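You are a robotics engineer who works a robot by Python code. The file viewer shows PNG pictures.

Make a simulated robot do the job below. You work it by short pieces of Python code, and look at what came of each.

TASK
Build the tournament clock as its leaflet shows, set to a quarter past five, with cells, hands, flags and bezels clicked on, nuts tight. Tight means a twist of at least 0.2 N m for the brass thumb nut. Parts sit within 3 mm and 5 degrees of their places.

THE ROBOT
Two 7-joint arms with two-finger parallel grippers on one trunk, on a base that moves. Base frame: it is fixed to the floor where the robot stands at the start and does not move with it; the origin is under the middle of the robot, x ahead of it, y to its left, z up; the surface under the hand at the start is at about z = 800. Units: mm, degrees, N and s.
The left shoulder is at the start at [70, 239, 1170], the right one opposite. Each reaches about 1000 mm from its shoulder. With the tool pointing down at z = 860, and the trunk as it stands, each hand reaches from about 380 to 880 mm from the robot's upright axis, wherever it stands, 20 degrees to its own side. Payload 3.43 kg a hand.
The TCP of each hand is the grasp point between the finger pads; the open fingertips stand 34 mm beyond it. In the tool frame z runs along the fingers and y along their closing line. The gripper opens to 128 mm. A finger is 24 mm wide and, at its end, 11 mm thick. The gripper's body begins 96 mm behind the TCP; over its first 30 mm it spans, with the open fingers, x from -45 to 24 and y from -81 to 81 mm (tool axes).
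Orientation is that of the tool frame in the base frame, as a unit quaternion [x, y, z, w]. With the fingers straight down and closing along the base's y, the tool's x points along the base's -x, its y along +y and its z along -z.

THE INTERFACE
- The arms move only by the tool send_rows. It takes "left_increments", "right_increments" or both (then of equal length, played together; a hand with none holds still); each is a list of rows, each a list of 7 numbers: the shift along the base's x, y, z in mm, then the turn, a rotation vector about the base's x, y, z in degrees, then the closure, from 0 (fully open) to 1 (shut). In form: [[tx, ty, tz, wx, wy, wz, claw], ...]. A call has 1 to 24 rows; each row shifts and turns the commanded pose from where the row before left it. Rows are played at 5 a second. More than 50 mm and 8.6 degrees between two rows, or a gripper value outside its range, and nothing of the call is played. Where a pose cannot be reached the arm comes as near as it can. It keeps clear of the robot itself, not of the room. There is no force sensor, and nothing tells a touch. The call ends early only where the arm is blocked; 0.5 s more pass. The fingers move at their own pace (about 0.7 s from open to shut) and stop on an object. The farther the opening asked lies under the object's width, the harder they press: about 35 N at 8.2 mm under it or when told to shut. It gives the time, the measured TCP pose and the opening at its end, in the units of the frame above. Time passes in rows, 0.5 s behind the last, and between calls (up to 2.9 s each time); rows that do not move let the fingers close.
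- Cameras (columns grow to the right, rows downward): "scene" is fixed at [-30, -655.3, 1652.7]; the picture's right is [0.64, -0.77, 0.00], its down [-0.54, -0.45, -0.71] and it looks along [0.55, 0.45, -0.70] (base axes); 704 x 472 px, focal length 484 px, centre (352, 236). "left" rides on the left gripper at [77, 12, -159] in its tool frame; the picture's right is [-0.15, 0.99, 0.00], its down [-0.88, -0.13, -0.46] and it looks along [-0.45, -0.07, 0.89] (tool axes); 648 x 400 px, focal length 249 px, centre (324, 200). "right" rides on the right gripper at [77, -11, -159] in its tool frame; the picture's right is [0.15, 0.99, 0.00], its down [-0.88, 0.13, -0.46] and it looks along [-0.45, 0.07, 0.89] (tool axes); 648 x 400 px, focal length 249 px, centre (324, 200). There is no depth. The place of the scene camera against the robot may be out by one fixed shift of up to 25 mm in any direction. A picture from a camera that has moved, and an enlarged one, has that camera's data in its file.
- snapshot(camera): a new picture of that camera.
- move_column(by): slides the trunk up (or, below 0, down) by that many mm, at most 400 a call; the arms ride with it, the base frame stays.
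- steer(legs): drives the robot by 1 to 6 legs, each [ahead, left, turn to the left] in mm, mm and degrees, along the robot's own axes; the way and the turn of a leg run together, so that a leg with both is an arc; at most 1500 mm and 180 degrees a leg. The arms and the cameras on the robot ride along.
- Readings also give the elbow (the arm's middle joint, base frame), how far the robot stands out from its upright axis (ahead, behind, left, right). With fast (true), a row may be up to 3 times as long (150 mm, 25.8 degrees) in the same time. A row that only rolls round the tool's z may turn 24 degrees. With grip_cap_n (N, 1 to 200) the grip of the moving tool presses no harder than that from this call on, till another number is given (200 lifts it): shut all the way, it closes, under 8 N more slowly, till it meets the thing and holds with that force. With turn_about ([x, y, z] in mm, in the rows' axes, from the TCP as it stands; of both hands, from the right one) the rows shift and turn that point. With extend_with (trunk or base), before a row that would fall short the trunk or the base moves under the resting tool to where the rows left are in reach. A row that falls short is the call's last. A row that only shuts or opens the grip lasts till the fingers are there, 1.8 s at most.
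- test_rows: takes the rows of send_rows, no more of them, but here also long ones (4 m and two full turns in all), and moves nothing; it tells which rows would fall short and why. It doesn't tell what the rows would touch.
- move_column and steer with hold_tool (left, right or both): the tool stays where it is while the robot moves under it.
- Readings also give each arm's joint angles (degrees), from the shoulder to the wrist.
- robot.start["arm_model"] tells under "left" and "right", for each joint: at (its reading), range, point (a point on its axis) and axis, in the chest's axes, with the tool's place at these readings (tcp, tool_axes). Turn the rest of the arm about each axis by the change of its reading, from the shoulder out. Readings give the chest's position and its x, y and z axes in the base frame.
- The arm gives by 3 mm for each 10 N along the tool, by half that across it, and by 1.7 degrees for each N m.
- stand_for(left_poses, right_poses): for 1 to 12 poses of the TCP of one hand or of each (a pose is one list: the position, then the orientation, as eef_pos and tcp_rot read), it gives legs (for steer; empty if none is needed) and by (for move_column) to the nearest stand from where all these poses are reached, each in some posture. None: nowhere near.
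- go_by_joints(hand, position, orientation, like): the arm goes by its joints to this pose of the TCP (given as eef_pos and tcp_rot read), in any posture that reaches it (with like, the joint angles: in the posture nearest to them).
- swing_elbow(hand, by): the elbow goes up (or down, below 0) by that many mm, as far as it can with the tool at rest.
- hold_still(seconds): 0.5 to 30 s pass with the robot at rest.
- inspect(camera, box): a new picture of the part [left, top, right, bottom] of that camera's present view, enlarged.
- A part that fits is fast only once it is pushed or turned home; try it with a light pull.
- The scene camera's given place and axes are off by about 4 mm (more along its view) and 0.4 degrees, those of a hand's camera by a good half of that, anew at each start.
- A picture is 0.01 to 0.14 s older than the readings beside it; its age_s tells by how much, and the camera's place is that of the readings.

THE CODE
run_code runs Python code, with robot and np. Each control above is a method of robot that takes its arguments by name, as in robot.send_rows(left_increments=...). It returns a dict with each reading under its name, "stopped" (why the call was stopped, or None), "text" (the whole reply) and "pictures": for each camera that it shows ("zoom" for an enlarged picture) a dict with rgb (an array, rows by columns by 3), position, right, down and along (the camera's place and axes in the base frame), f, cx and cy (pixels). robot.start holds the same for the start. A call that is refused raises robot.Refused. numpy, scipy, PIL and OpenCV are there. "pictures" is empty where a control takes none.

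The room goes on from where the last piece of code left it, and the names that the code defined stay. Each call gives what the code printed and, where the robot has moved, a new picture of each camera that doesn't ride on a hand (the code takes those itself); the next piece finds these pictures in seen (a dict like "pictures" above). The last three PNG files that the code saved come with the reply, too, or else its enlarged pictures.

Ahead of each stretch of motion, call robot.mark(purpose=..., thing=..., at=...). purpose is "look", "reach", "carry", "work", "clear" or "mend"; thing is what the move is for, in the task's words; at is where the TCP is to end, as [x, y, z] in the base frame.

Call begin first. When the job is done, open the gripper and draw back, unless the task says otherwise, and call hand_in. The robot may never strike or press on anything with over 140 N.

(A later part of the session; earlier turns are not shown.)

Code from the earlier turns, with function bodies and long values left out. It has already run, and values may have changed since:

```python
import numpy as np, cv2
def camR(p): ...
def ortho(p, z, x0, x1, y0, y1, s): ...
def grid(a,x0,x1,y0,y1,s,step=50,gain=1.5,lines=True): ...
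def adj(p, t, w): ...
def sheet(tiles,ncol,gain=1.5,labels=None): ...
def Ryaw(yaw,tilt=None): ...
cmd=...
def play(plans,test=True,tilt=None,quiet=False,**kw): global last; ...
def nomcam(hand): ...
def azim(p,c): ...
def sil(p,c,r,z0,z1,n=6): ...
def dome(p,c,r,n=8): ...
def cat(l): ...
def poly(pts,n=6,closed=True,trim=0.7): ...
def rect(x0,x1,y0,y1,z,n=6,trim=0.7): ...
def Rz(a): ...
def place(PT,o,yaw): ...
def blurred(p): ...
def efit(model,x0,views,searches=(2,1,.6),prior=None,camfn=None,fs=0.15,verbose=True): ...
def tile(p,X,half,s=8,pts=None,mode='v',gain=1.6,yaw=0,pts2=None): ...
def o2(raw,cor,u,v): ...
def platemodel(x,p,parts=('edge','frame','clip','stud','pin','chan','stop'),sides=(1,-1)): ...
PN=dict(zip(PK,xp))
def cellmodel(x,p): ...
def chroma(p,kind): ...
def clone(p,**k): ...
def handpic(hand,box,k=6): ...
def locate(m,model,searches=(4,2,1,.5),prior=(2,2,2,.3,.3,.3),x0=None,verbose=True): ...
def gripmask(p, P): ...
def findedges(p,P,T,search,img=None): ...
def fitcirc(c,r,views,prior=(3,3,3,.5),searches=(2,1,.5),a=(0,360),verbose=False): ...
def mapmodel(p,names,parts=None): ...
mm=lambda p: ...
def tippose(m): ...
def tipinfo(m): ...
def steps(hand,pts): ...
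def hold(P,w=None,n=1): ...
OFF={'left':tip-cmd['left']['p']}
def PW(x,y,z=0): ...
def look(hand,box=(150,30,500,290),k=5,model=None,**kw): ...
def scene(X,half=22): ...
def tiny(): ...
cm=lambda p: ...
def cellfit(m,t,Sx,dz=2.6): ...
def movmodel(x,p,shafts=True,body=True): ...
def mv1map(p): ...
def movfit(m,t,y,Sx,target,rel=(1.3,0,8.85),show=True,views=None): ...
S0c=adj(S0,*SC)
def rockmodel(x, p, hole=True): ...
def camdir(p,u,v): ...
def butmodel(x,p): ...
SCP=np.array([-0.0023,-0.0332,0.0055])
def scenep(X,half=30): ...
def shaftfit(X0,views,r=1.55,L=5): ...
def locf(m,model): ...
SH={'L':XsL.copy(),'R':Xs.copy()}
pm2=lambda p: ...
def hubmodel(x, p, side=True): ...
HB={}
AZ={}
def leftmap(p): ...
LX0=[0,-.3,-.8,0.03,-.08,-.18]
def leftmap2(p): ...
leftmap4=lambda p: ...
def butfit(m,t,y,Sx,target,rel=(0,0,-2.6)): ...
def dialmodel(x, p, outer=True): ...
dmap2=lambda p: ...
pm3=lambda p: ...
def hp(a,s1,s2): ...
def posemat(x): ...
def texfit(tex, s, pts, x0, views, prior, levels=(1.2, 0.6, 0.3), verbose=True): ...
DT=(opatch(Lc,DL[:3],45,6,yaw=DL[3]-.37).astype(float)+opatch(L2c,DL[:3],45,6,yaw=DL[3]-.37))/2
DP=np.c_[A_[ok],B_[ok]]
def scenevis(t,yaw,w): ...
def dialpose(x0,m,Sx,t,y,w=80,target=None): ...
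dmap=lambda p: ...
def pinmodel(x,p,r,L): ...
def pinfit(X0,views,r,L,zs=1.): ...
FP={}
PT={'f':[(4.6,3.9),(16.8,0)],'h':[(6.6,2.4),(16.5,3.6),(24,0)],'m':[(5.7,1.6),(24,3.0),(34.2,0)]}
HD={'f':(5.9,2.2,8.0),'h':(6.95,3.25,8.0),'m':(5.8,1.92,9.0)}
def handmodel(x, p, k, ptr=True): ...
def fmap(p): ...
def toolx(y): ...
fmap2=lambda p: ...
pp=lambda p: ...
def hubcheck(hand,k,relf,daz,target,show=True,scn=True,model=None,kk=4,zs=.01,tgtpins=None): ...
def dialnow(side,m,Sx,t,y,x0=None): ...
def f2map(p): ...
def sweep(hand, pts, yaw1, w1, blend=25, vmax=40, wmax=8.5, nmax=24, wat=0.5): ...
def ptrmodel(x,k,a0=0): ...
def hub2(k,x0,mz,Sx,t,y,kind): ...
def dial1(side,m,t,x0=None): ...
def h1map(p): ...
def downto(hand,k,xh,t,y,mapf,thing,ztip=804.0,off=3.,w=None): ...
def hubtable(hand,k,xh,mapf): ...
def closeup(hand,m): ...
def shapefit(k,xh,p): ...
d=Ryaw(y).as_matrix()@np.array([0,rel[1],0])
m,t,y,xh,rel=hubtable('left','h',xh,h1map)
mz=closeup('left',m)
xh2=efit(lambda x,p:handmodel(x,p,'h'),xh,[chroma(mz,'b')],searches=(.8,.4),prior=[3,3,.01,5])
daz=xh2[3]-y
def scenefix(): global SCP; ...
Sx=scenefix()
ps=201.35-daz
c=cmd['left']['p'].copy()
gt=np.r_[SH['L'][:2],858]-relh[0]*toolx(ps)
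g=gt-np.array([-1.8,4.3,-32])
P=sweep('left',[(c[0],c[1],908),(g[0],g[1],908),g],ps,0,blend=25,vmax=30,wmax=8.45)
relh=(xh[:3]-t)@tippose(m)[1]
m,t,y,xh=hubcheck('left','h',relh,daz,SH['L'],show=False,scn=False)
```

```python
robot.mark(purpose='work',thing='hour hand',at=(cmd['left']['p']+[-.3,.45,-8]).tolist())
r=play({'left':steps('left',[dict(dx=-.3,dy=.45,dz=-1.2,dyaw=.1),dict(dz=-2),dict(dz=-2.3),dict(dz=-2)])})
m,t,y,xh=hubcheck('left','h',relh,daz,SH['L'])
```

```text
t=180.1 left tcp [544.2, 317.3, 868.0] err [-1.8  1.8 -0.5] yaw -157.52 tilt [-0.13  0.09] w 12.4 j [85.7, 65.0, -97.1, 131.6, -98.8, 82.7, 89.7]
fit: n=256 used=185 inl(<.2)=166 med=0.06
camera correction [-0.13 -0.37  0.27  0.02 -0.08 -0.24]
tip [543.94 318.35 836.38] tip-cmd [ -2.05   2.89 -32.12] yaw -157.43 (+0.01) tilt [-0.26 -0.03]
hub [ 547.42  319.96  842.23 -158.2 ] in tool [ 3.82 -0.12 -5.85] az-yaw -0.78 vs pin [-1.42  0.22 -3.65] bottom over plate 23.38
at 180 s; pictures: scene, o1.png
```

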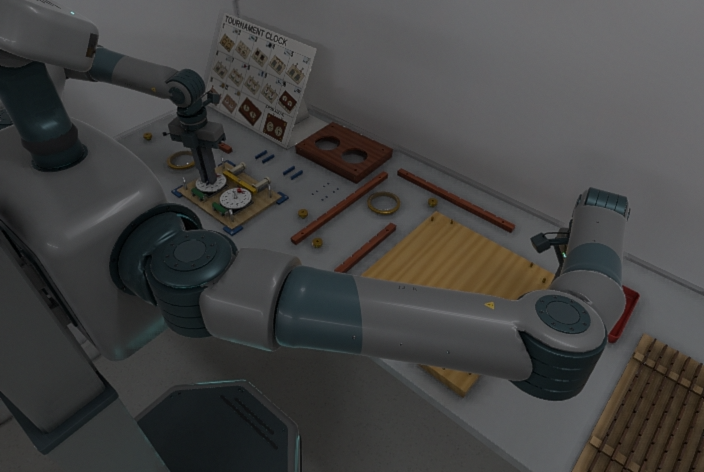

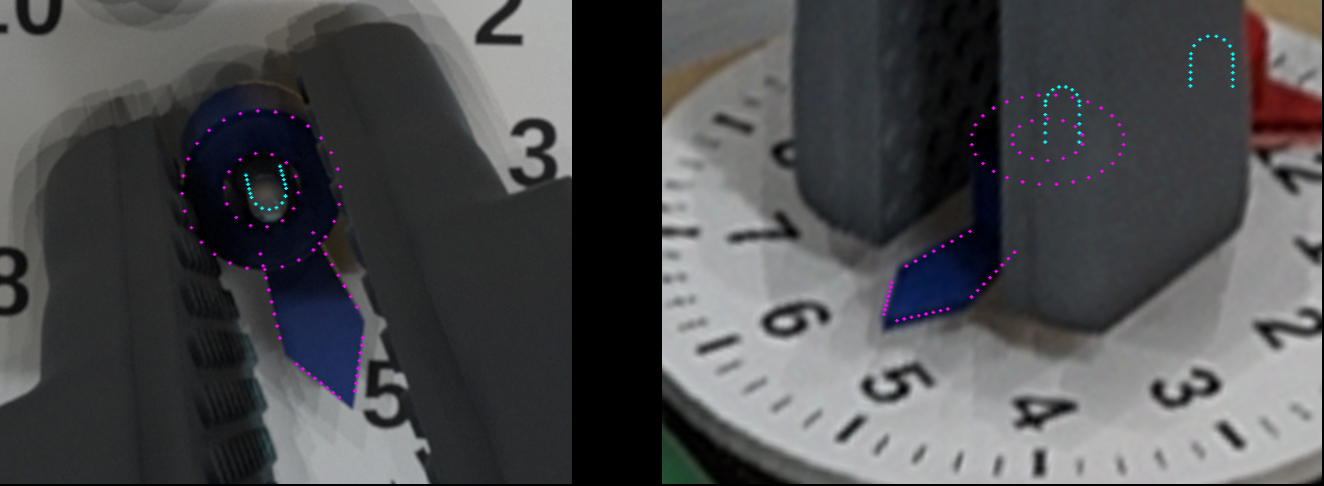

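```python
def pressandpull(hand,k,side,rel,daz,xh,seat,free,thing,dxy=(0,0),dyaw=0,force_mm=4.8,pull=2.6):
    down=xh[2]-HD[k][2]-PN['oz']-seat+force_mm
    robot.mark(purpose='work',thing=thing,at=(cmd[hand]['p']+[dxy[0],dxy[1],-down+force_mm]).tolist())
    n=int(np.ceil(down/2.0))
    play({hand:steps(hand,[dict(dx=dxy[0],dy=dxy[1],dyaw=dyaw,dz=-down/n)]+[dict(dz=-down/n)]*(n-1))})
    m,t,y,xh=hubcheck(hand,k,rel,daz,SH[side],scn=False,show=False); z0=t[2]; press=OFF[hand][2]-free; print('press mm',round(press,2))
    d0=dial1(side,m,t)
    if abs(xh[2]-HD[k][2]-PN['oz']-seat)>.8: print('NOT AT SEAT'); return hubcheck(hand,k,rel,daz,SH[side])
    play({hand:steps(hand,[dict(dz=press-.5),dict(dz=pull+.5),dict()])})
    m,t,y,xh=hubcheck(hand,k,rel,daz,SH[side],scn=hand=='left'); print('hand rose',round(t[2]-z0,2))
    d1=dial1(side,m,t,d0+[0,0,(t[2]-z0)/2,0,0,0]); print('dial rose',round(d1[2]-d0[2],2),'pointer on dial (deg from 12)',round((d1[3]-xh[3])%360,1))
    pressandpull.rise=t[2]-z0
    return m,t,y,xh
m,t,y,xh=pressandpull('left','h','L',relh,daz,xh,20.9,-32.0,'hour hand',dxy=(.9,-.2),dyaw=-.3,pull=2.2)
```

```text
t=180.9 left tcp [544.9, 316.2, 865.9] err [-2.   0.9  4.7] yaw -157.99 tilt [-0.09 -0.13] w 12.4 j [85.3, 64.7, -97.2, 131.3, -99.3, 82.6, 89.3]
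fit: n=256 used=183 inl(<.2)=159 med=0.06
camera correction [ 0.44 -0.54 -0.77  0.04 -0.1  -0.24]
tip [544.94 317.59 834.14] tip-cmd [ -1.95   2.33 -27.07] yaw -157.90 (-0.17) tilt [-0.08 -0.12]
hub [ 548.41  319.18  840.   -158.7 ] in tool [ 3.82 -0.15 -5.85] az-yaw -0.79 vs pin [-0.42 -0.55 -5.88] bottom over plate 21.16
press mm 4.93
dial L [ 5.4775e+02  3.1897e+02  8.3127e+02 -1.2000e+00 -1.1000e-01  1.0000e-01] top over plate 20.43 vs tip [ 2.81  1.38 -2.87]
t=181.7 left tcp [544.5, 318.3, 869.7] err [-2.4  3.   1.4] yaw -157.99 tilt [-0.16  0.2 ] w 12.4 j [85.6, 64.9, -96.8, 131.4, -98.6, 82.9, 89.1]
fit: n=256 used=184 inl(<.2)=162 med=0.06
camera correction [ 1.23 -1.45  0.3  -0.01 -0.11 -0.17]
tip [544.84 317.73 837.15] tip-cmd [ -2.04   2.47 -31.19] yaw -157.94 (-0.20) tilt [-0.23  0.05]
hub [ 548.3   319.33  843.   -158.63] in tool [ 3.79 -0.17 -5.85] az-yaw -0.70 vs pin [-0.54 -0.4  -2.88] bottom over plate 24.15
hand rose 3.01
dial L [ 5.4763e+02  3.1908e+02  8.3422e+02 -1.2300e+00 -4.1000e-01  2.1000e-01] top over plate 23.38 vs tip [ 2.79  1.35 -2.93]
dial rose 2.95 pointer on dial (deg from 12) 157.4
at 182 s; pictures: scene, o0.png, o1.png
```

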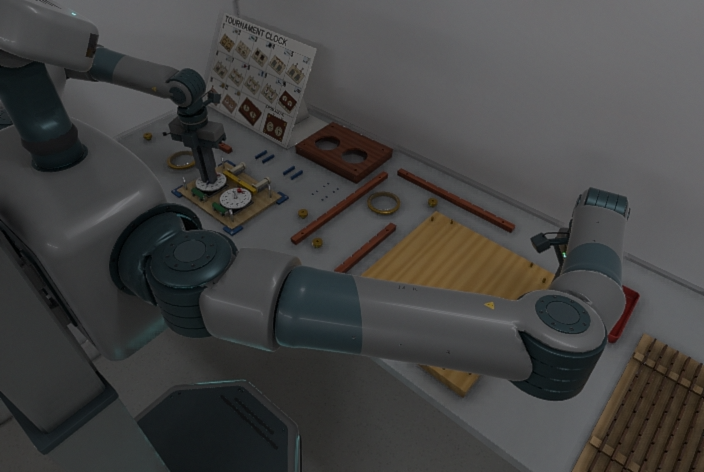

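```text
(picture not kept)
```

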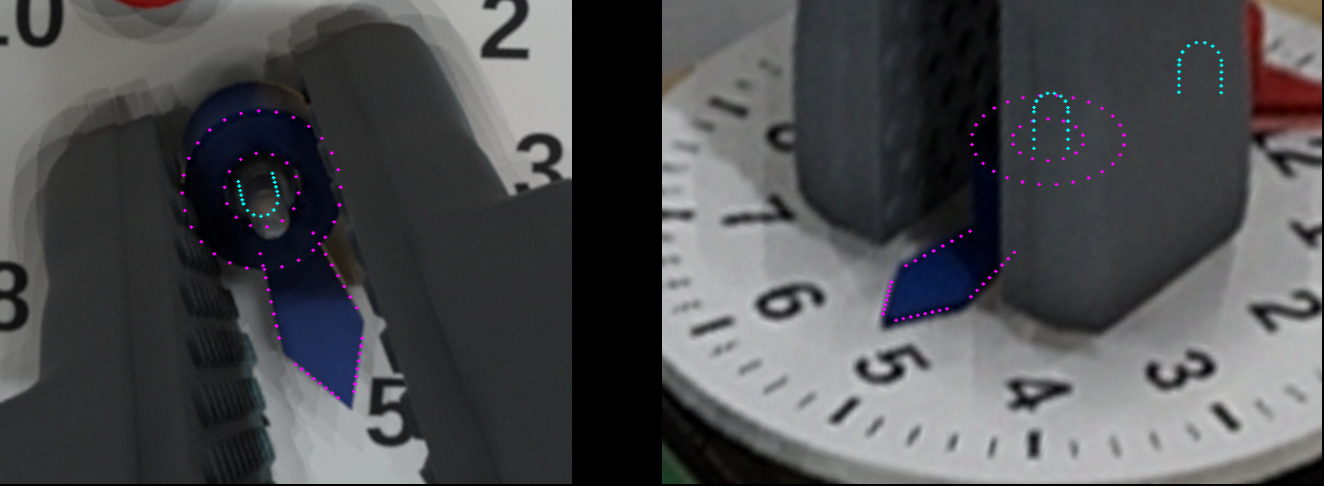

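```python
c=cmd['left']['p'].copy()
robot.mark(purpose='clear',thing='hour hand',at=[c[0],c[1],890])
play({'left':steps('left',[dict(dz=-2.2),dict(dz=-1.4),dict(w=19),dict(dz=6),dict(dz=12)])},quiet=True)
c=cmd['left']['p'].copy(); psl=AZ['m1']+180
gl=np.array([HB['m1'][0],HB['m1'][1],822])-3*toolx(psl)-np.array([-1.3,4.5,-32])
robot.mark(purpose='reach',thing='minute hand',at=gl.tolist())
r=play({'left':sweep('left',[(c[0],c[1],908),(gl[0],gl[1],908),gl],psl,22,blend=25,vmax=38)})
m=handpic('right',(60,0,600,290),4); ma=adj(m,[-1.5,0,4.2],[-.15,.3,.05]); t,y=tipinfo(ma); mz=closeup('right',ma)
xh=efit(lambda x,p:handmodel(x,p,'h'),[*HB['h2'][:2],809.3,AZ['h2']],[chroma(mz,'b')],searches=(4,2,1,.5),prior=[5,5,.01,5]); print(np.round(xh,2),'vs tip',np.round(xh[:3]-t,2))
B=(600,820,-700,-470,3.5)
sheet([np.array(grid(ortho(ma,809,*B),*B,step=10,lines=False,gain=1.2)),tile(mz,xh[:3]+[4,-6,-7],(24,24),13,handmodel(xh,mz,'h')[0],mode='o',gain=1.2)],2,1).save('o1.png')
```

```text
t=186.8 left tcp [622.2, 658.5, 855.6] err [-1.4  3.2  1.6] yaw 168.52 tilt [-0.1   0.13] w 21.5 j [85.0, 78.6, -96.4, 83.5, -89.7, 78.7, -6.6]
tip [ 714.   -572.95  846.54] tip-cmd [  1.45  -2.2  -30.46] yaw -54.09 (-0.04) tilt [ 0.03 -0.11]
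fit: n=74 used=72 inl(<.2)=68 med=0.05
[ 714.62 -568.81  809.3   -53.26] vs tip [  0.63   4.14 -37.24]
at 187 s; pictures: scene, o1.png
```

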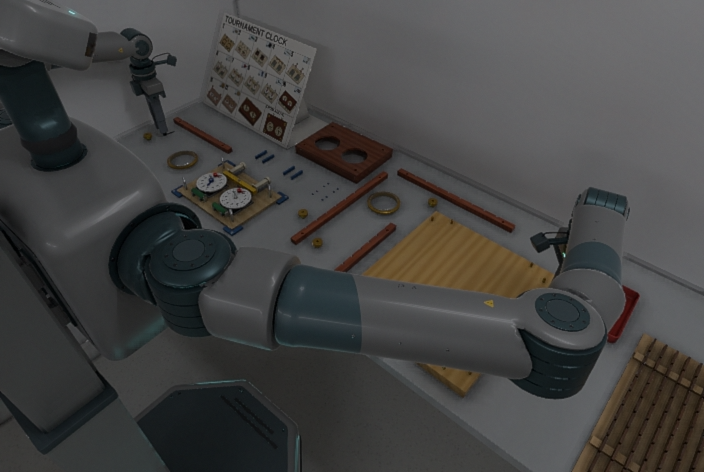

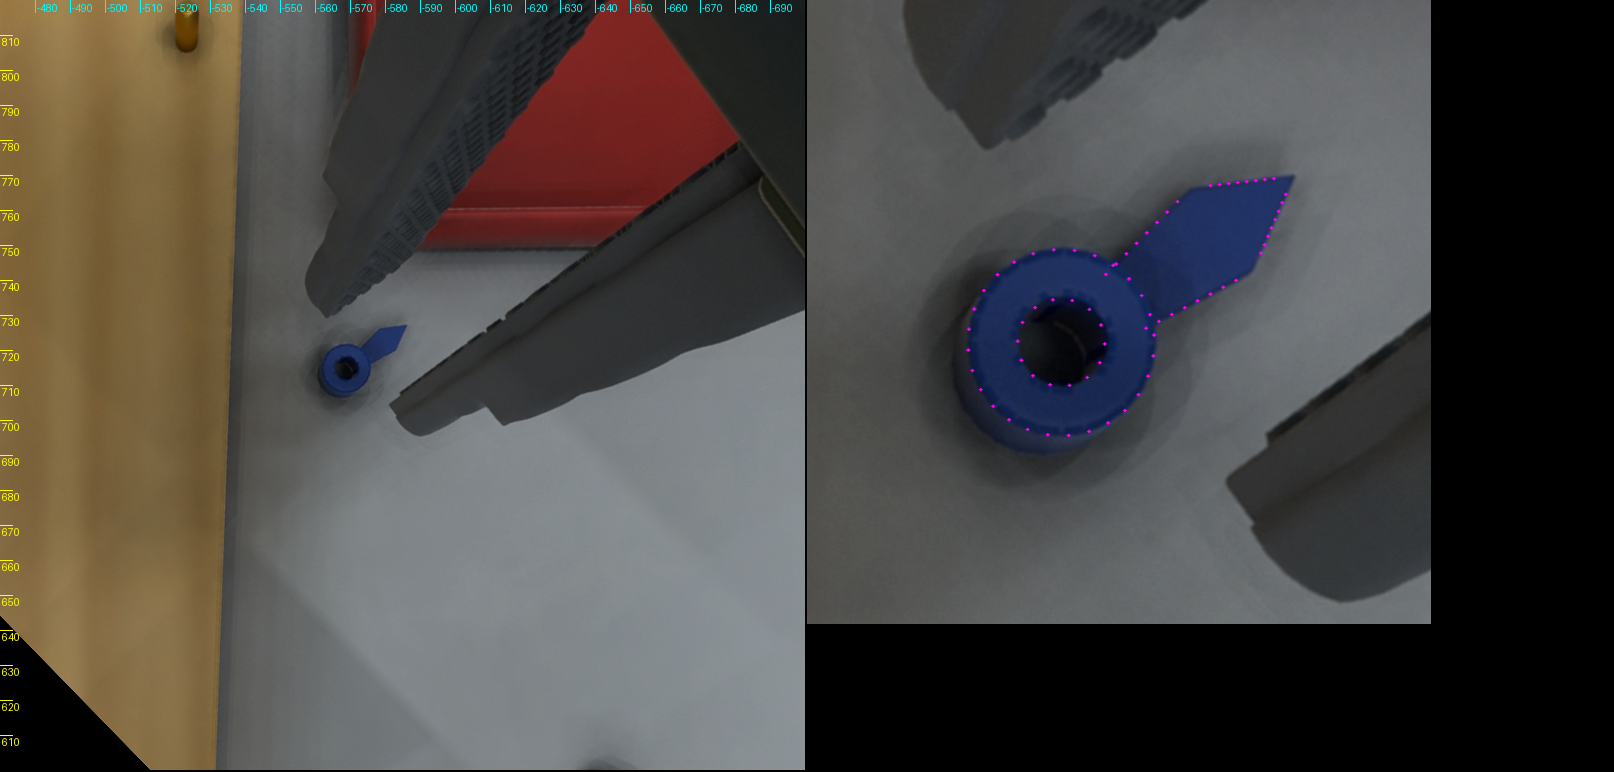

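```python
for n,z in (('h2',809.3),('m2',810.4)):
    x0=HB[n].copy(); x0[2]=z; x0[3:5]=HD[n[0]][:2]
    if n=='h2': x0[:2]+=[.3,.6]
    HB[n]=efit(hubmodel,x0,[S0c],searches=(1.2,.8,.5),prior=[3,3,.001,.001,.001,.001]); print(np.round(HB[n],2))
AZ['h2']=xh[3]
def h2map(p): return cat([hubmodel(HB['h2'],p),hubmodel(HB['m2'],p)])
RXF=np.array([-1.5,0,4.2,-.15,.3,.05])
def lookfar(model,seed,box=(60,0,640,290)):
    # seed: (measured hub, its map place): shift the camera so that they coincide, then fit
    m=handpic('right',box,4); ma=adj(m,RXF[:3],RXF[3:]); k,n=seed
    x=efit(lambda x,p:handmodel(x,p,k),np.r_[HB[n][:3]+lookfar.sh,AZ[n]],[closeup('right',ma)],searches=(3,1.5,.8,.5),prior=[5,5,.01,5],verbose=False)
    lookfar.sh=x[:3]-HB[n][:3]
    x0=RXF.copy(); x0[:3]-=camR(m)@lookfar.sh
    m=locate(m,model,x0=x0,searches=(2,1,.5),prior=(2,2,2,.005,.005,.05)); t,y=tipinfo(m); OFF['right']=t-cmd['right']['p']; return m,t,y
lookfar.sh=xh[:3]-HB['h2'][:3]
m,t,y=lookfar(h2map,('h','h2'))
sheet([tile(p,HB[n][:3],(10,10),14,h2map(p)[0],gain=1.3) for n in ('h2','m2') for p in (S0c,m)],4,1).save('o2.png')
gt=np.r_[HB['h2'][:2],814.5]-3*toolx(y); d=gt-t; print(d)
robot.mark(purpose='reach',thing='hour hand',at=(cmd['right']['p']+d).tolist())
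r=play({'right':steps('right',[dict(dx=d[0]*.6,dy=d[1]*.6,dz=d[2]*.3,dyaw=.8),dict(dx=d[0]*.4,dy=d[1]*.4,dz=d[2]*.35),dict(dz=d[2]*.25),dict(dz=d[2]*.1)])})
m,t,y=lookfar(h2map,('h','h2'))
sheet([tile(p,HB[n][:3],(10,10),14,h2map(p)[0],gain=1.3) for n in ('h2','m2') for p in (m,)],4,1).save('o1.png')
```

```text
fit: n=48 used=48 inl(<.2)=38 med=0.06
[ 713.39 -570.22  809.3     6.95    3.25    8.  ]
fit: n=48 used=48 inl(<.2)=35 med=0.08
[ 590.62 -647.63  810.4     5.8     1.92    9.2 ]
fit: n=96 used=96 inl(<.2)=80 med=0.08
camera correction [-3.36 -0.01  4.23 -0.15  0.3   0.03]
tip [ 712.68 -574.26  846.51] tip-cmd [  0.12  -3.51 -30.49] yaw -54.11 (-0.06) tilt [ 0.04 -0.11]
[  2.47713022   1.6151724  -32.01032711]
t=188.2 right tcp [717.5, -572.1, 846.2] err [ 2.5 -3.   1.2] yaw -53.13 tilt [0.21 0.15] w 23.4 j [86.1, 64.5, -98.3, 77.1, -89.0, 78.0, -114.2]
fit: n=96 used=96 inl(<.2)=78 med=0.09
camera correction [-3.   -0.28  4.14 -0.15  0.3  -0.07]
tip [ 715.09 -573.59  813.8 ] tip-cmd [  0.06  -4.46 -31.19] yaw -53.20 (+0.06) tilt [ 0.12 -0.01]
at 188 s; pictures: scene, o2.png, o1.png
```

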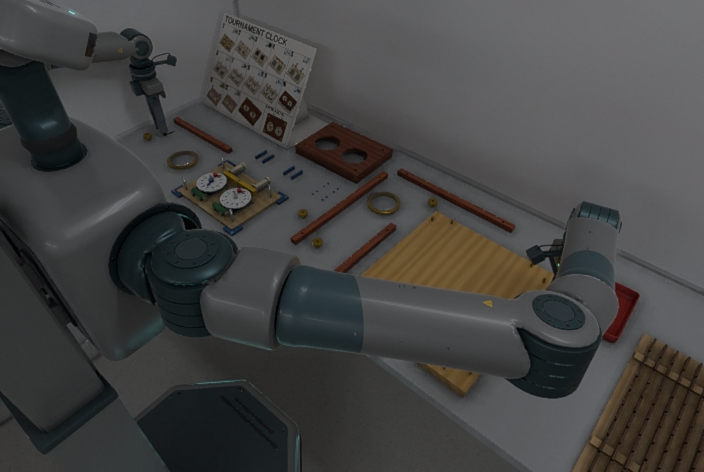

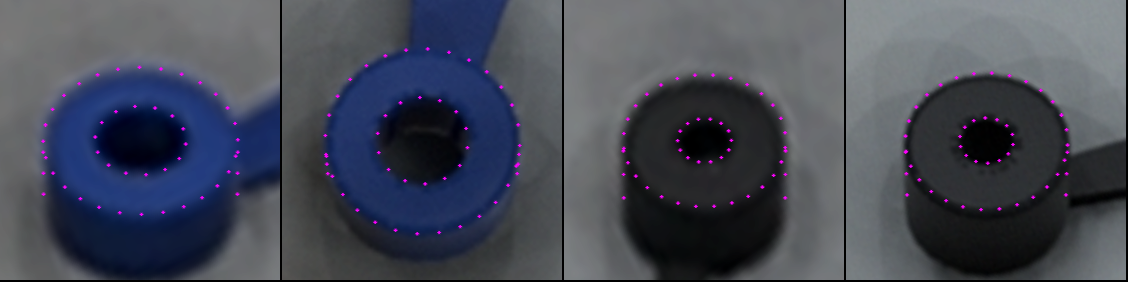

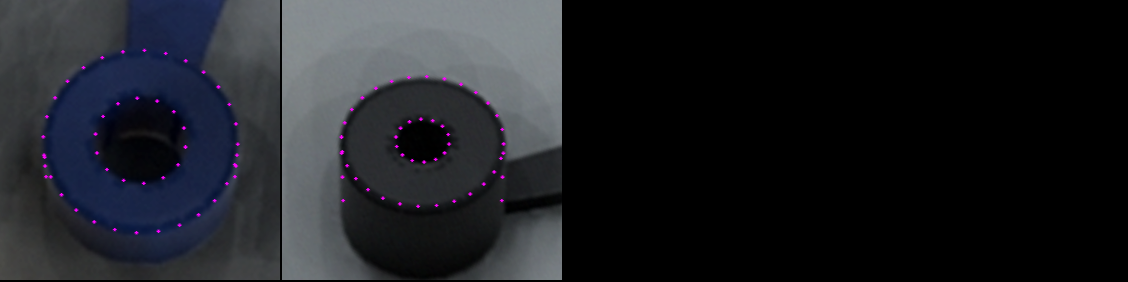

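```python
gt=np.r_[HB['h2'][:2],803.8]-3*toolx(y); d=gt-t; print(d)
robot.mark(purpose='reach',thing='hour hand',at=(cmd['right']['p']+d).tolist())
r=play({'right':steps('right',[dict(dx=d[0],dy=d[1],dz=d[2]*.4,w=20),dict(dz=d[2]*.4),dict(dz=d[2]*.2)])})
m,t,y=lookfar(h2map,('h','h2')); rel=(HB['h2'][:3]-t)@tippose(m)[1]; print('in tool',np.round(rel,2))
d=tippose(m)[1]@np.array([0,rel[1],np.clip(rel[2]+5.7,-2,2)])
r=play({'right':steps('right',[dict(dx=d[0],dy=d[1],dz=d[2]),dict(),dict(w=0)])},grip_cap_n=16)
m,t,y=lookfar(h2map,('h','h2')); mz=closeup('right',m)
xh=efit(lambda x,p:handmodel(x,p,'h'),np.r_[HB['h2'][:3],AZ['h2']],[chroma(mz,'b')],searches=(1,.6,.4),prior=[3,3,.01,5]); relh=(xh[:3]-t)@tippose(m)[1]; daz=xh[3]-y
print(np.round(xh,2),np.round(relh,2),daz)
sheet([tile(mz,xh[:3]+[4,-6,-7],(24,24),10,handmodel(xh,mz,'h')[0],mode='o',gain=1.6)],1,1).save('o1.png')
```

```text
[ 0.09899182  0.97634277 -9.99642185]
t=189.1 right tcp [717.3, -570.1, 834.1] err [ 2.2 -1.9 -0.9] yaw -53.13 tilt [0.15 0.31] w 19.5 j [85.0, 64.0, -98.4, 76.7, -89.1, 77.0, -114.2]
fit: n=96 used=96 inl(<.2)=76 med=0.09
camera correction [-3.14 -1.18  5.72 -0.15  0.3  -0.07]
tip [ 716.04 -571.59  803.13] tip-cmd [  0.91  -3.43 -31.86] yaw -53.17 (+0.09) tilt [ 0.07 -0.01]
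in tool [ 2.69 -1.29 -6.17]
t=191.1 right tcp [716.6, -570.6, 836.4] err [ 2.5 -1.7  0.9] yaw -53.13 tilt [-0.1   0.05] w 12.4 j [85.0, 64.2, -98.3, 76.9, -89.4, 77.0, -114.1]
fit: n=96 used=70 inl(<.2)=53 med=0.09
camera correction [-3.66 -0.78  4.57 -0.15  0.3   0.25]
tip [ 715.07 -572.59  803.56] tip-cmd [  0.97  -3.66 -31.9 ] yaw -53.02 (+0.23) tilt [-0.11  0.03]
fit: n=74 used=64 inl(<.2)=57 med=0.04
[ 713.41 -570.19  809.3   -53.13] [ 2.91  0.1  -5.74] -0.11333224428068434
at 191 s; pictures: scene, o1.png
```

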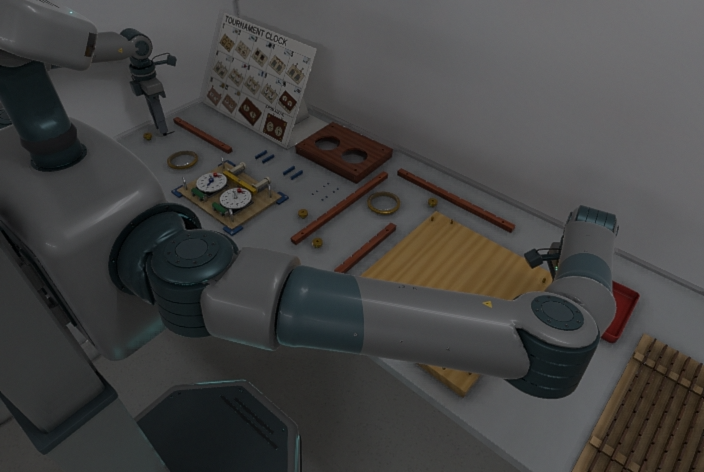

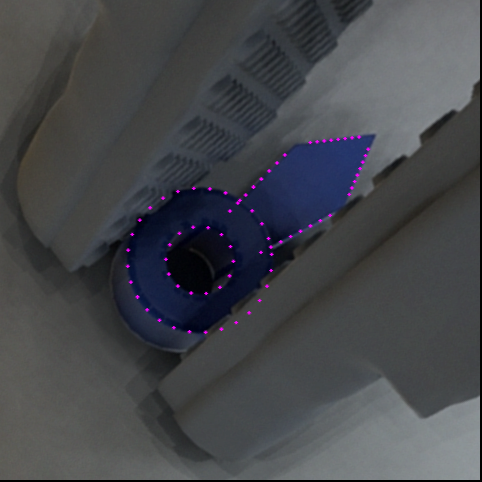

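```python
Sx=scenefix(); X=pinfit(SH['R'],[Sx],1.55,4.5,.01); print(np.round(X-SH['R'],2)); SH['R']=X
ps=-158.4-daz
c=cmd['right']['p'].copy(); gt=np.r_[SH['R'][:2],858]-relh[0]*toolx(ps); g=gt-np.array([2.6,-2.8,-32])
robot.mark(purpose='carry',thing='hour hand',at=g.tolist())
P=sweep('right',[(c[0],c[1],918),(g[0],g[1],912),g],ps,0,blend=28,vmax=45,wmax=8.45); print(len(P))
r=play({'right':P})
m,t,y,xh=hubcheck('right','h',relh,daz,SH['R'],kk=5)
```

```text
SCP [ 0.0014 -0.0339 -0.0015]
[0.01 0.01 0.  ]
23
t=196.8 right tcp [542.1, 212.5, 887.3] err [ 1.6 -4.4 -2.7] yaw -157.85 tilt [-0.02  0.11] w 12.3 j [88.3, -11.2, -95.1, 92.3, -92.1, 85.3, 81.6]
fit: n=256 used=141 inl(<.2)=123 med=0.05
camera correction [-2.93 -0.71  3.37 -0.2   0.33  0.06]
tip [541.7  213.02 855.92] tip-cmd [  1.21  -3.91 -34.08] yaw -157.99 (+0.30) tilt [-0.15 -0.06]
hub [ 544.49  214.    861.66 -158.22] in tool [ 2.96  0.16 -5.74] az-yaw -0.23 vs pin [-1.29 -1.21 15.79] bottom over plate 42.82
at 197 s; pictures: scene, o1.png
```

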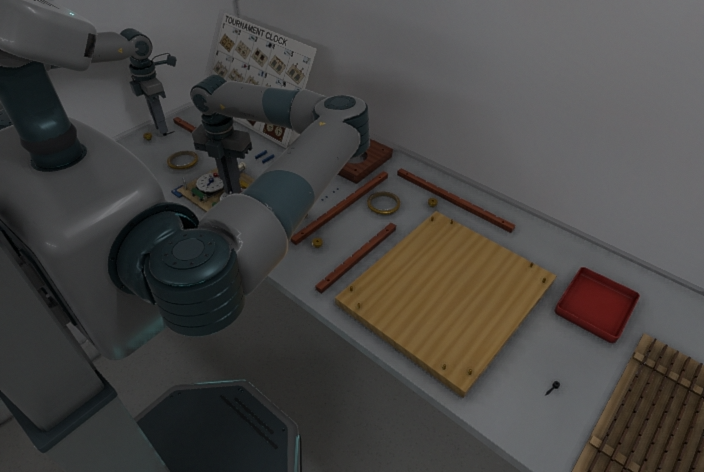

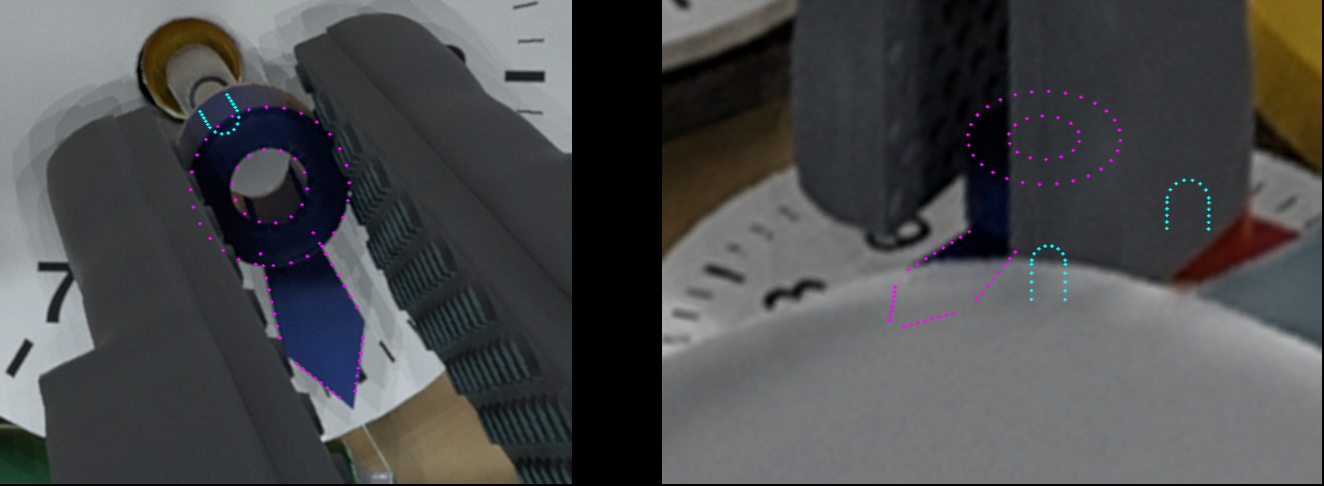

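```python
relh=(xh[:3]-t)@tippose(m)[1]
robot.mark(purpose='carry',thing='hour hand',at=(cmd['right']['p']+[.6,.6,-11]).tolist())
r=play({'right':steps('right',[dict(dx=.6,dy=.55,dz=-3.5,dyaw=-.15),dict(dz=-4.5),dict(dz=-2.5)])})
m,t,y,xh=hubcheck('right','h',relh,daz,SH['R'],show=False,scn=False)
```

```text
t=197.7 right tcp [543.0, 213.6, 878.8] err [ 1.9 -3.9 -0.7] yaw -158.44 tilt [-0.13  0.09] w 12.3 j [87.6, -11.4, -95.8, 91.7, -92.7, 84.7, 81.8]
fit: n=256 used=139 inl(<.2)=116 med=0.06
camera correction [-3.62 -1.09  4.32 -0.11  0.37  0.03]
tip [542.26 214.26 846.43] tip-cmd [  1.17  -3.22 -33.07] yaw -158.48 (-0.04) tilt [-0.2   0.03]
hub [ 545.03  215.2   852.17 -158.64] in tool [ 2.91  0.16 -5.74] az-yaw -0.16 vs pin [-0.76 -0.01  6.3 ] bottom over plate 33.33
at 198 s; pictures: scene, o0.png
```

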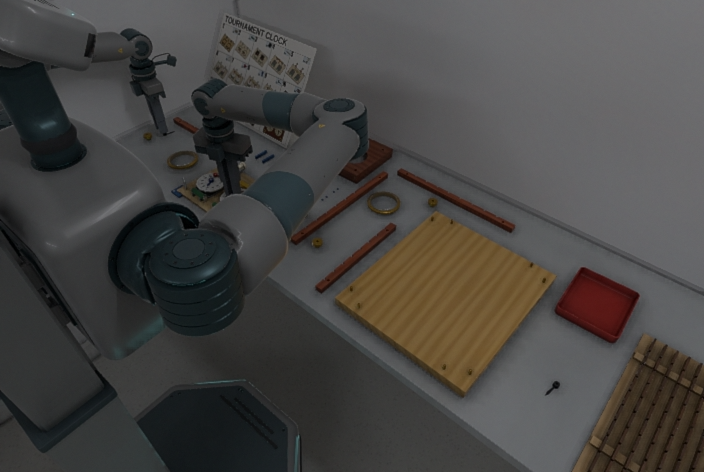

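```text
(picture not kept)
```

```python
robot.mark(purpose='work',thing='hour hand',at=(cmd['right']['p']+[.7,0,-8]).tolist())
r=play({'right':steps('right',[dict(dx=.7,dy=-.05,dz=-1.6,dyaw=.1),dict(dz=-2.2),dict(dz=-2.3),dict(dz=-2.2)])})
m,t,y,xh=hubcheck('right','h',relh,daz,SH['R'],scn=False)
```

```text
t=198.8 right tcp [544.4, 213.0, 872.6] err [ 2.6 -4.4  1.4] yaw -158.44 tilt [-0.13  0.09] w 12.3 j [87.1, -11.5, -96.3, 91.4, -93.2, 84.4, 81.6]
fit: n=256 used=143 inl(<.2)=120 med=0.05
camera correction [-3.92 -1.01  3.35 -0.24  0.36  0.1 ]
tip [543.6  214.08 840.07] tip-cmd [  1.81  -3.36 -31.13] yaw -158.49 (-0.15) tilt [-0.21 -0.02]
hub [ 546.37  214.98  845.81 -158.73] in tool [ 2.91  0.19 -5.74] az-yaw -0.25 vs pin [ 0.59 -0.22 -0.06] bottom over plate 26.97
at 199 s; pictures: scene, o1.png
```

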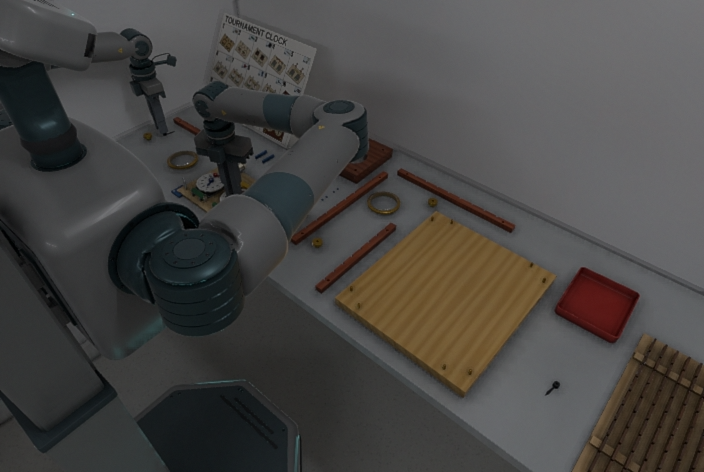

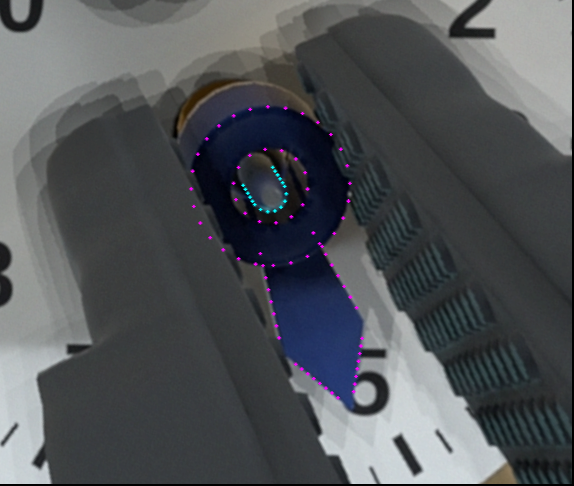

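```python
m,t,y,xh=pressandpull('right','h','R',relh,daz,xh,21.0,-32.0,'hour hand',dxy=(-.3,.1),dyaw=.15,force_mm=4.4,pull=3.2)
```

```text
t=200.4 right tcp [542.2, 214.6, 866.9] err [ 0.7 -2.9  6.1] yaw -158.32 tilt [ 0.04 -0.23] w 12.5 j [86.6, -11.7, -96.9, 91.2, -93.9, 84.0, 81.7]
fit: n=256 used=133 inl(<.2)=113 med=0.05
camera correction [-2.55 -0.42  3.86 -0.22  0.4   0.07]
tip [543.23 214.54 833.64] tip-cmd [  1.74  -2.99 -27.19] yaw -158.55 (-0.36) tilt [-0.23 -0.33]
hub [ 545.7   215.32  839.39 -158.51] in tool [ 2.61  0.21 -5.74] az-yaw 0.04 vs pin [-0.09  0.12 -6.48] bottom over plate 20.55
press mm 4.81
dial R [ 5.4585e+02  2.1586e+02  8.3122e+02 -7.8000e-01 -1.0000e-02  0.0000e+00] top over plate 20.38 vs tip [ 2.62  1.32 -2.42]
t=201.2 right tcp [542.2, 213.4, 869.0] err [ 0.7 -4.1  0.2] yaw -157.99 tilt [ 0.13 -0.09] w 12.3 j [86.8, -11.5, -96.6, 91.6, -93.7, 84.0, 81.5]
fit: n=256 used=137 inl(<.2)=116 med=0.06
camera correction [-3.23 -0.38  3.67 -0.24  0.32  0.04]
tip [542.63 214.61 836.19] tip-cmd [  1.15  -2.92 -32.65] yaw -158.09 (+0.09) tilt [-0.05 -0.19]
hub [ 545.16  215.35  841.94 -158.55] in tool [ 2.64  0.27 -5.74] az-yaw -0.45 vs pin [-0.63  0.14 -3.93] bottom over plate 23.10
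hand rose 2.55
dial R [ 5.4537e+02  2.1594e+02  8.3392e+02 -7.6000e-01 -3.5000e-01 -1.5100e+00] top over plate 23.08 vs tip [ 2.73  1.33 -2.27]
dial rose 2.7 pointer on dial (deg from 12) 157.8
at 201 s; pictures: scene, o0.png, o1.png
```

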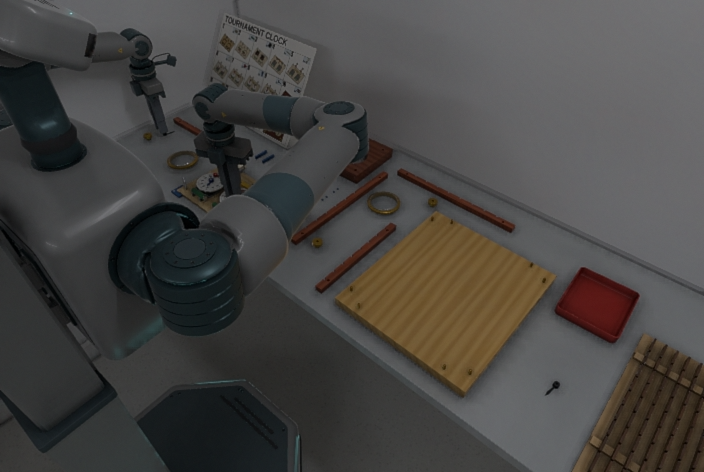

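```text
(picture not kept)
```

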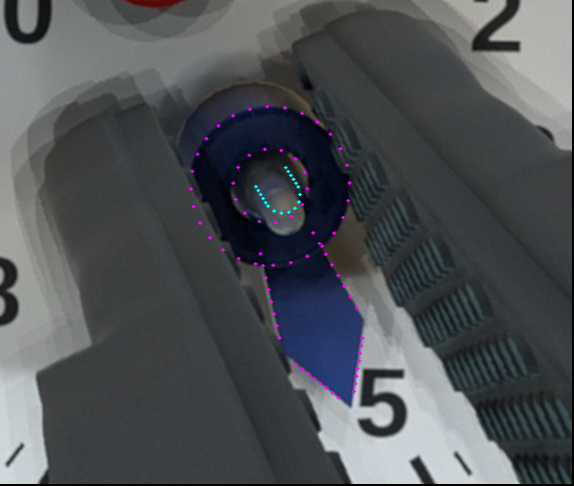

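```python
c=cmd['right']['p'].copy()
robot.mark(purpose='clear',thing='hour hand',at=[c[0],c[1],890])
play({'right':steps('right',[dict(dz=-2.2,dx=.3),dict(dz=-1.3),dict(w=19),dict(dz=6),dict(dz=12)])},quiet=True)
c=cmd['right']['p'].copy(); psr=AZ['m2']-360
gr=np.array([HB['m2'][0],HB['m2'][1],824])-3*toolx(psr)-np.array([.8,-3.6,-31.5])
robot.mark(purpose='reach',thing='minute hand',at=gr.tolist())
r=play({'right':sweep('right',[(c[0],c[1],915),(gr[0],gr[1],915),gr],psr,22,blend=30,vmax=47)})
def m1map(p): return cat([mapmodel(p,['nutC','h1','h5']),hubmodel(HB['m1'],p)])
m,t,y=look('left',box=(0,0,648,290),k=4,model=m1map,x0=LX0,searches=(3,1.5,.8,.5),prior=(1,1,1,.01,.01,.02))
mz=closeup('left',m)
xm_=efit(lambda x,p:handmodel(x,p,'m'),[*HB['m1'][:3],AZ['m1']],[mz],searches=(1,.6,.4),prior=[3,3,.01,5]); xm_=shapefit('m',xm_,mz); print('vs tip',np.round(xm_[:3]-t,2))
sheet([tile(m,xm_[:3],(120,110),3,m1map(m)[0],mode='o',gain=1.3),tile(mz,xm_[:3]+[12,-2,-7],(24,26),13,handmodel(xm_,mz,'m')[0],mode='o',gain=1.5)],2,1).save('o1.png')
```

```text
t=208.2 right tcp [588.7, -647.5, 857.3] err [ 1.8 -4.1  1.8] yaw 167.14 tilt [0.01 0.11] w 21.8 j [82.1, 83.2, -93.3, 90.9, -91.1, 78.8, 20.6]
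fit: n=120 used=95 inl(<.2)=71 med=0.10
camera correction [-1.42  0.06 -0.08  0.03 -0.08 -0.29]
tip [622.   659.31 822.38] tip-cmd [ -1.63   4.03 -31.62] yaw 168.66 (+0.03) tilt [-0.24  0.12]
fit: n=74 used=74 inl(<.2)=60 med=0.10
fit: n=74 used=74 inl(<.2)=62 med=0.04
[625.25 659.07 810.32 -10.87   5.7    1.85  24.     3.04  34.3    0.  ]
vs tip [  3.26  -0.24 -12.06]
at 208 s; pictures: scene, o1.png
```

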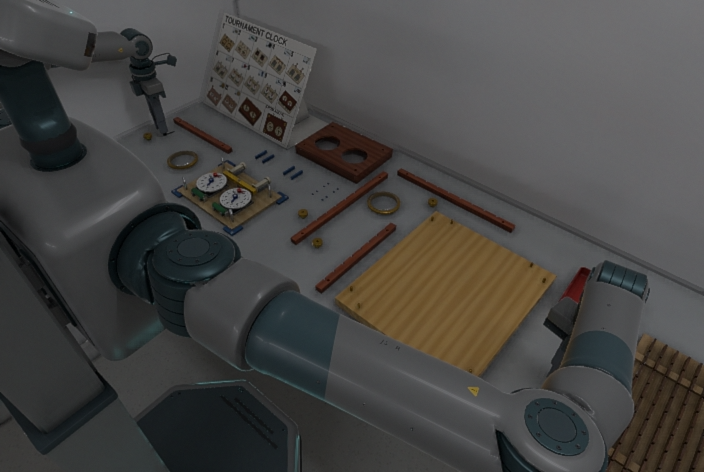

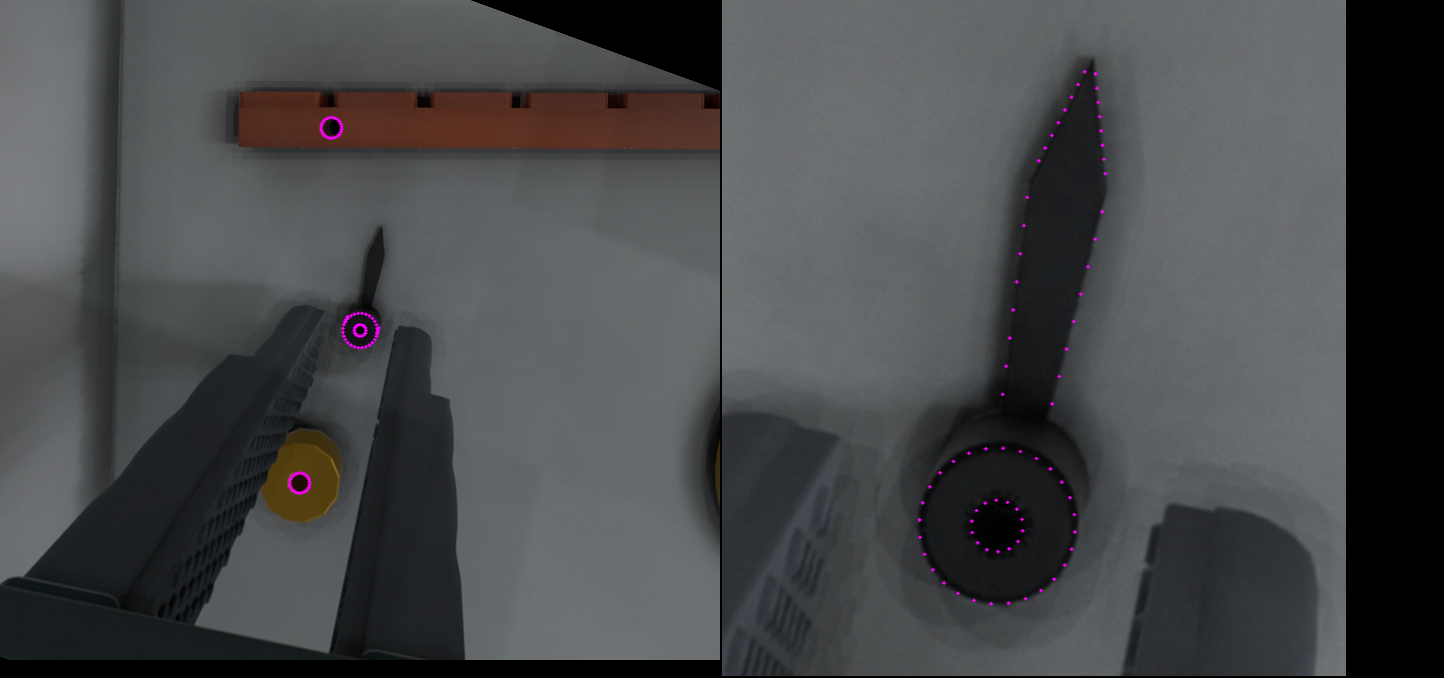

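```python
m,t,y,xm_,rel=downto('left','m',xm_,t,y,m1map,'minute hand',ztip=804.0)
d=tippose(m)[1]@np.array([0,rel[1],np.clip(rel[2]+6.3,-2,2)])
r=play({'left':steps('left',[dict(dx=d[0],dy=d[1],dz=d[2]),dict(),dict(w=0)])},grip_cap_n=16)
m,t,y,xm_,relm=hubtable('left','m',xm_,m1map); daz=xm_[3]-y
```

```text
t=209.2 left tcp [621.9, 657.5, 837.0] err [-2.   1.9  1.4] yaw 168.64 tilt [-0.09  0.24] w 18.7 j [85.5, 77.9, -100.1, 82.5, -89.0, 75.6, -6.8]
fit: n=120 used=90 inl(<.2)=68 med=0.10
camera correction [-1.5  -0.68  0.12  0.03 -0.08 -0.18]
tip [622.57 659.86 804.31] tip-cmd [ -1.37   4.23 -31.3 ] yaw 168.65 (+0.02) tilt [-0.14  0.12]
fit: n=74 used=74 inl(<.2)=61 med=0.07
[625.23 659.05 810.32 -10.84] in tool [ 2.76  0.28 -6.01] az-yaw -179.48
t=210.6 left tcp [621.9, 656.6, 836.6] err [-2.   1.3  1.3] yaw 168.64 tilt [0.02 0.23] w 11.6 j [85.5, 77.8, -100.0, 82.5, -89.0, 75.7, -6.8]
fit: n=120 used=59 inl(<.2)=47 med=0.10
camera correction [-1.55 -0.1   0.59  0.03 -0.08 -0.19]
tip [622.75 659.38 804.44] tip-cmd [ -1.14   4.03 -30.89] yaw 168.75 (+0.11) tilt [-0.09  0.24]
fit: n=74 used=74 inl(<.2)=60 med=0.05
[625.33 659.03 810.32 -10.61] in tool [ 2.58 -0.15 -5.9 ] az-yaw -179.36
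at 211 s; pictures: scene, o1.png
```

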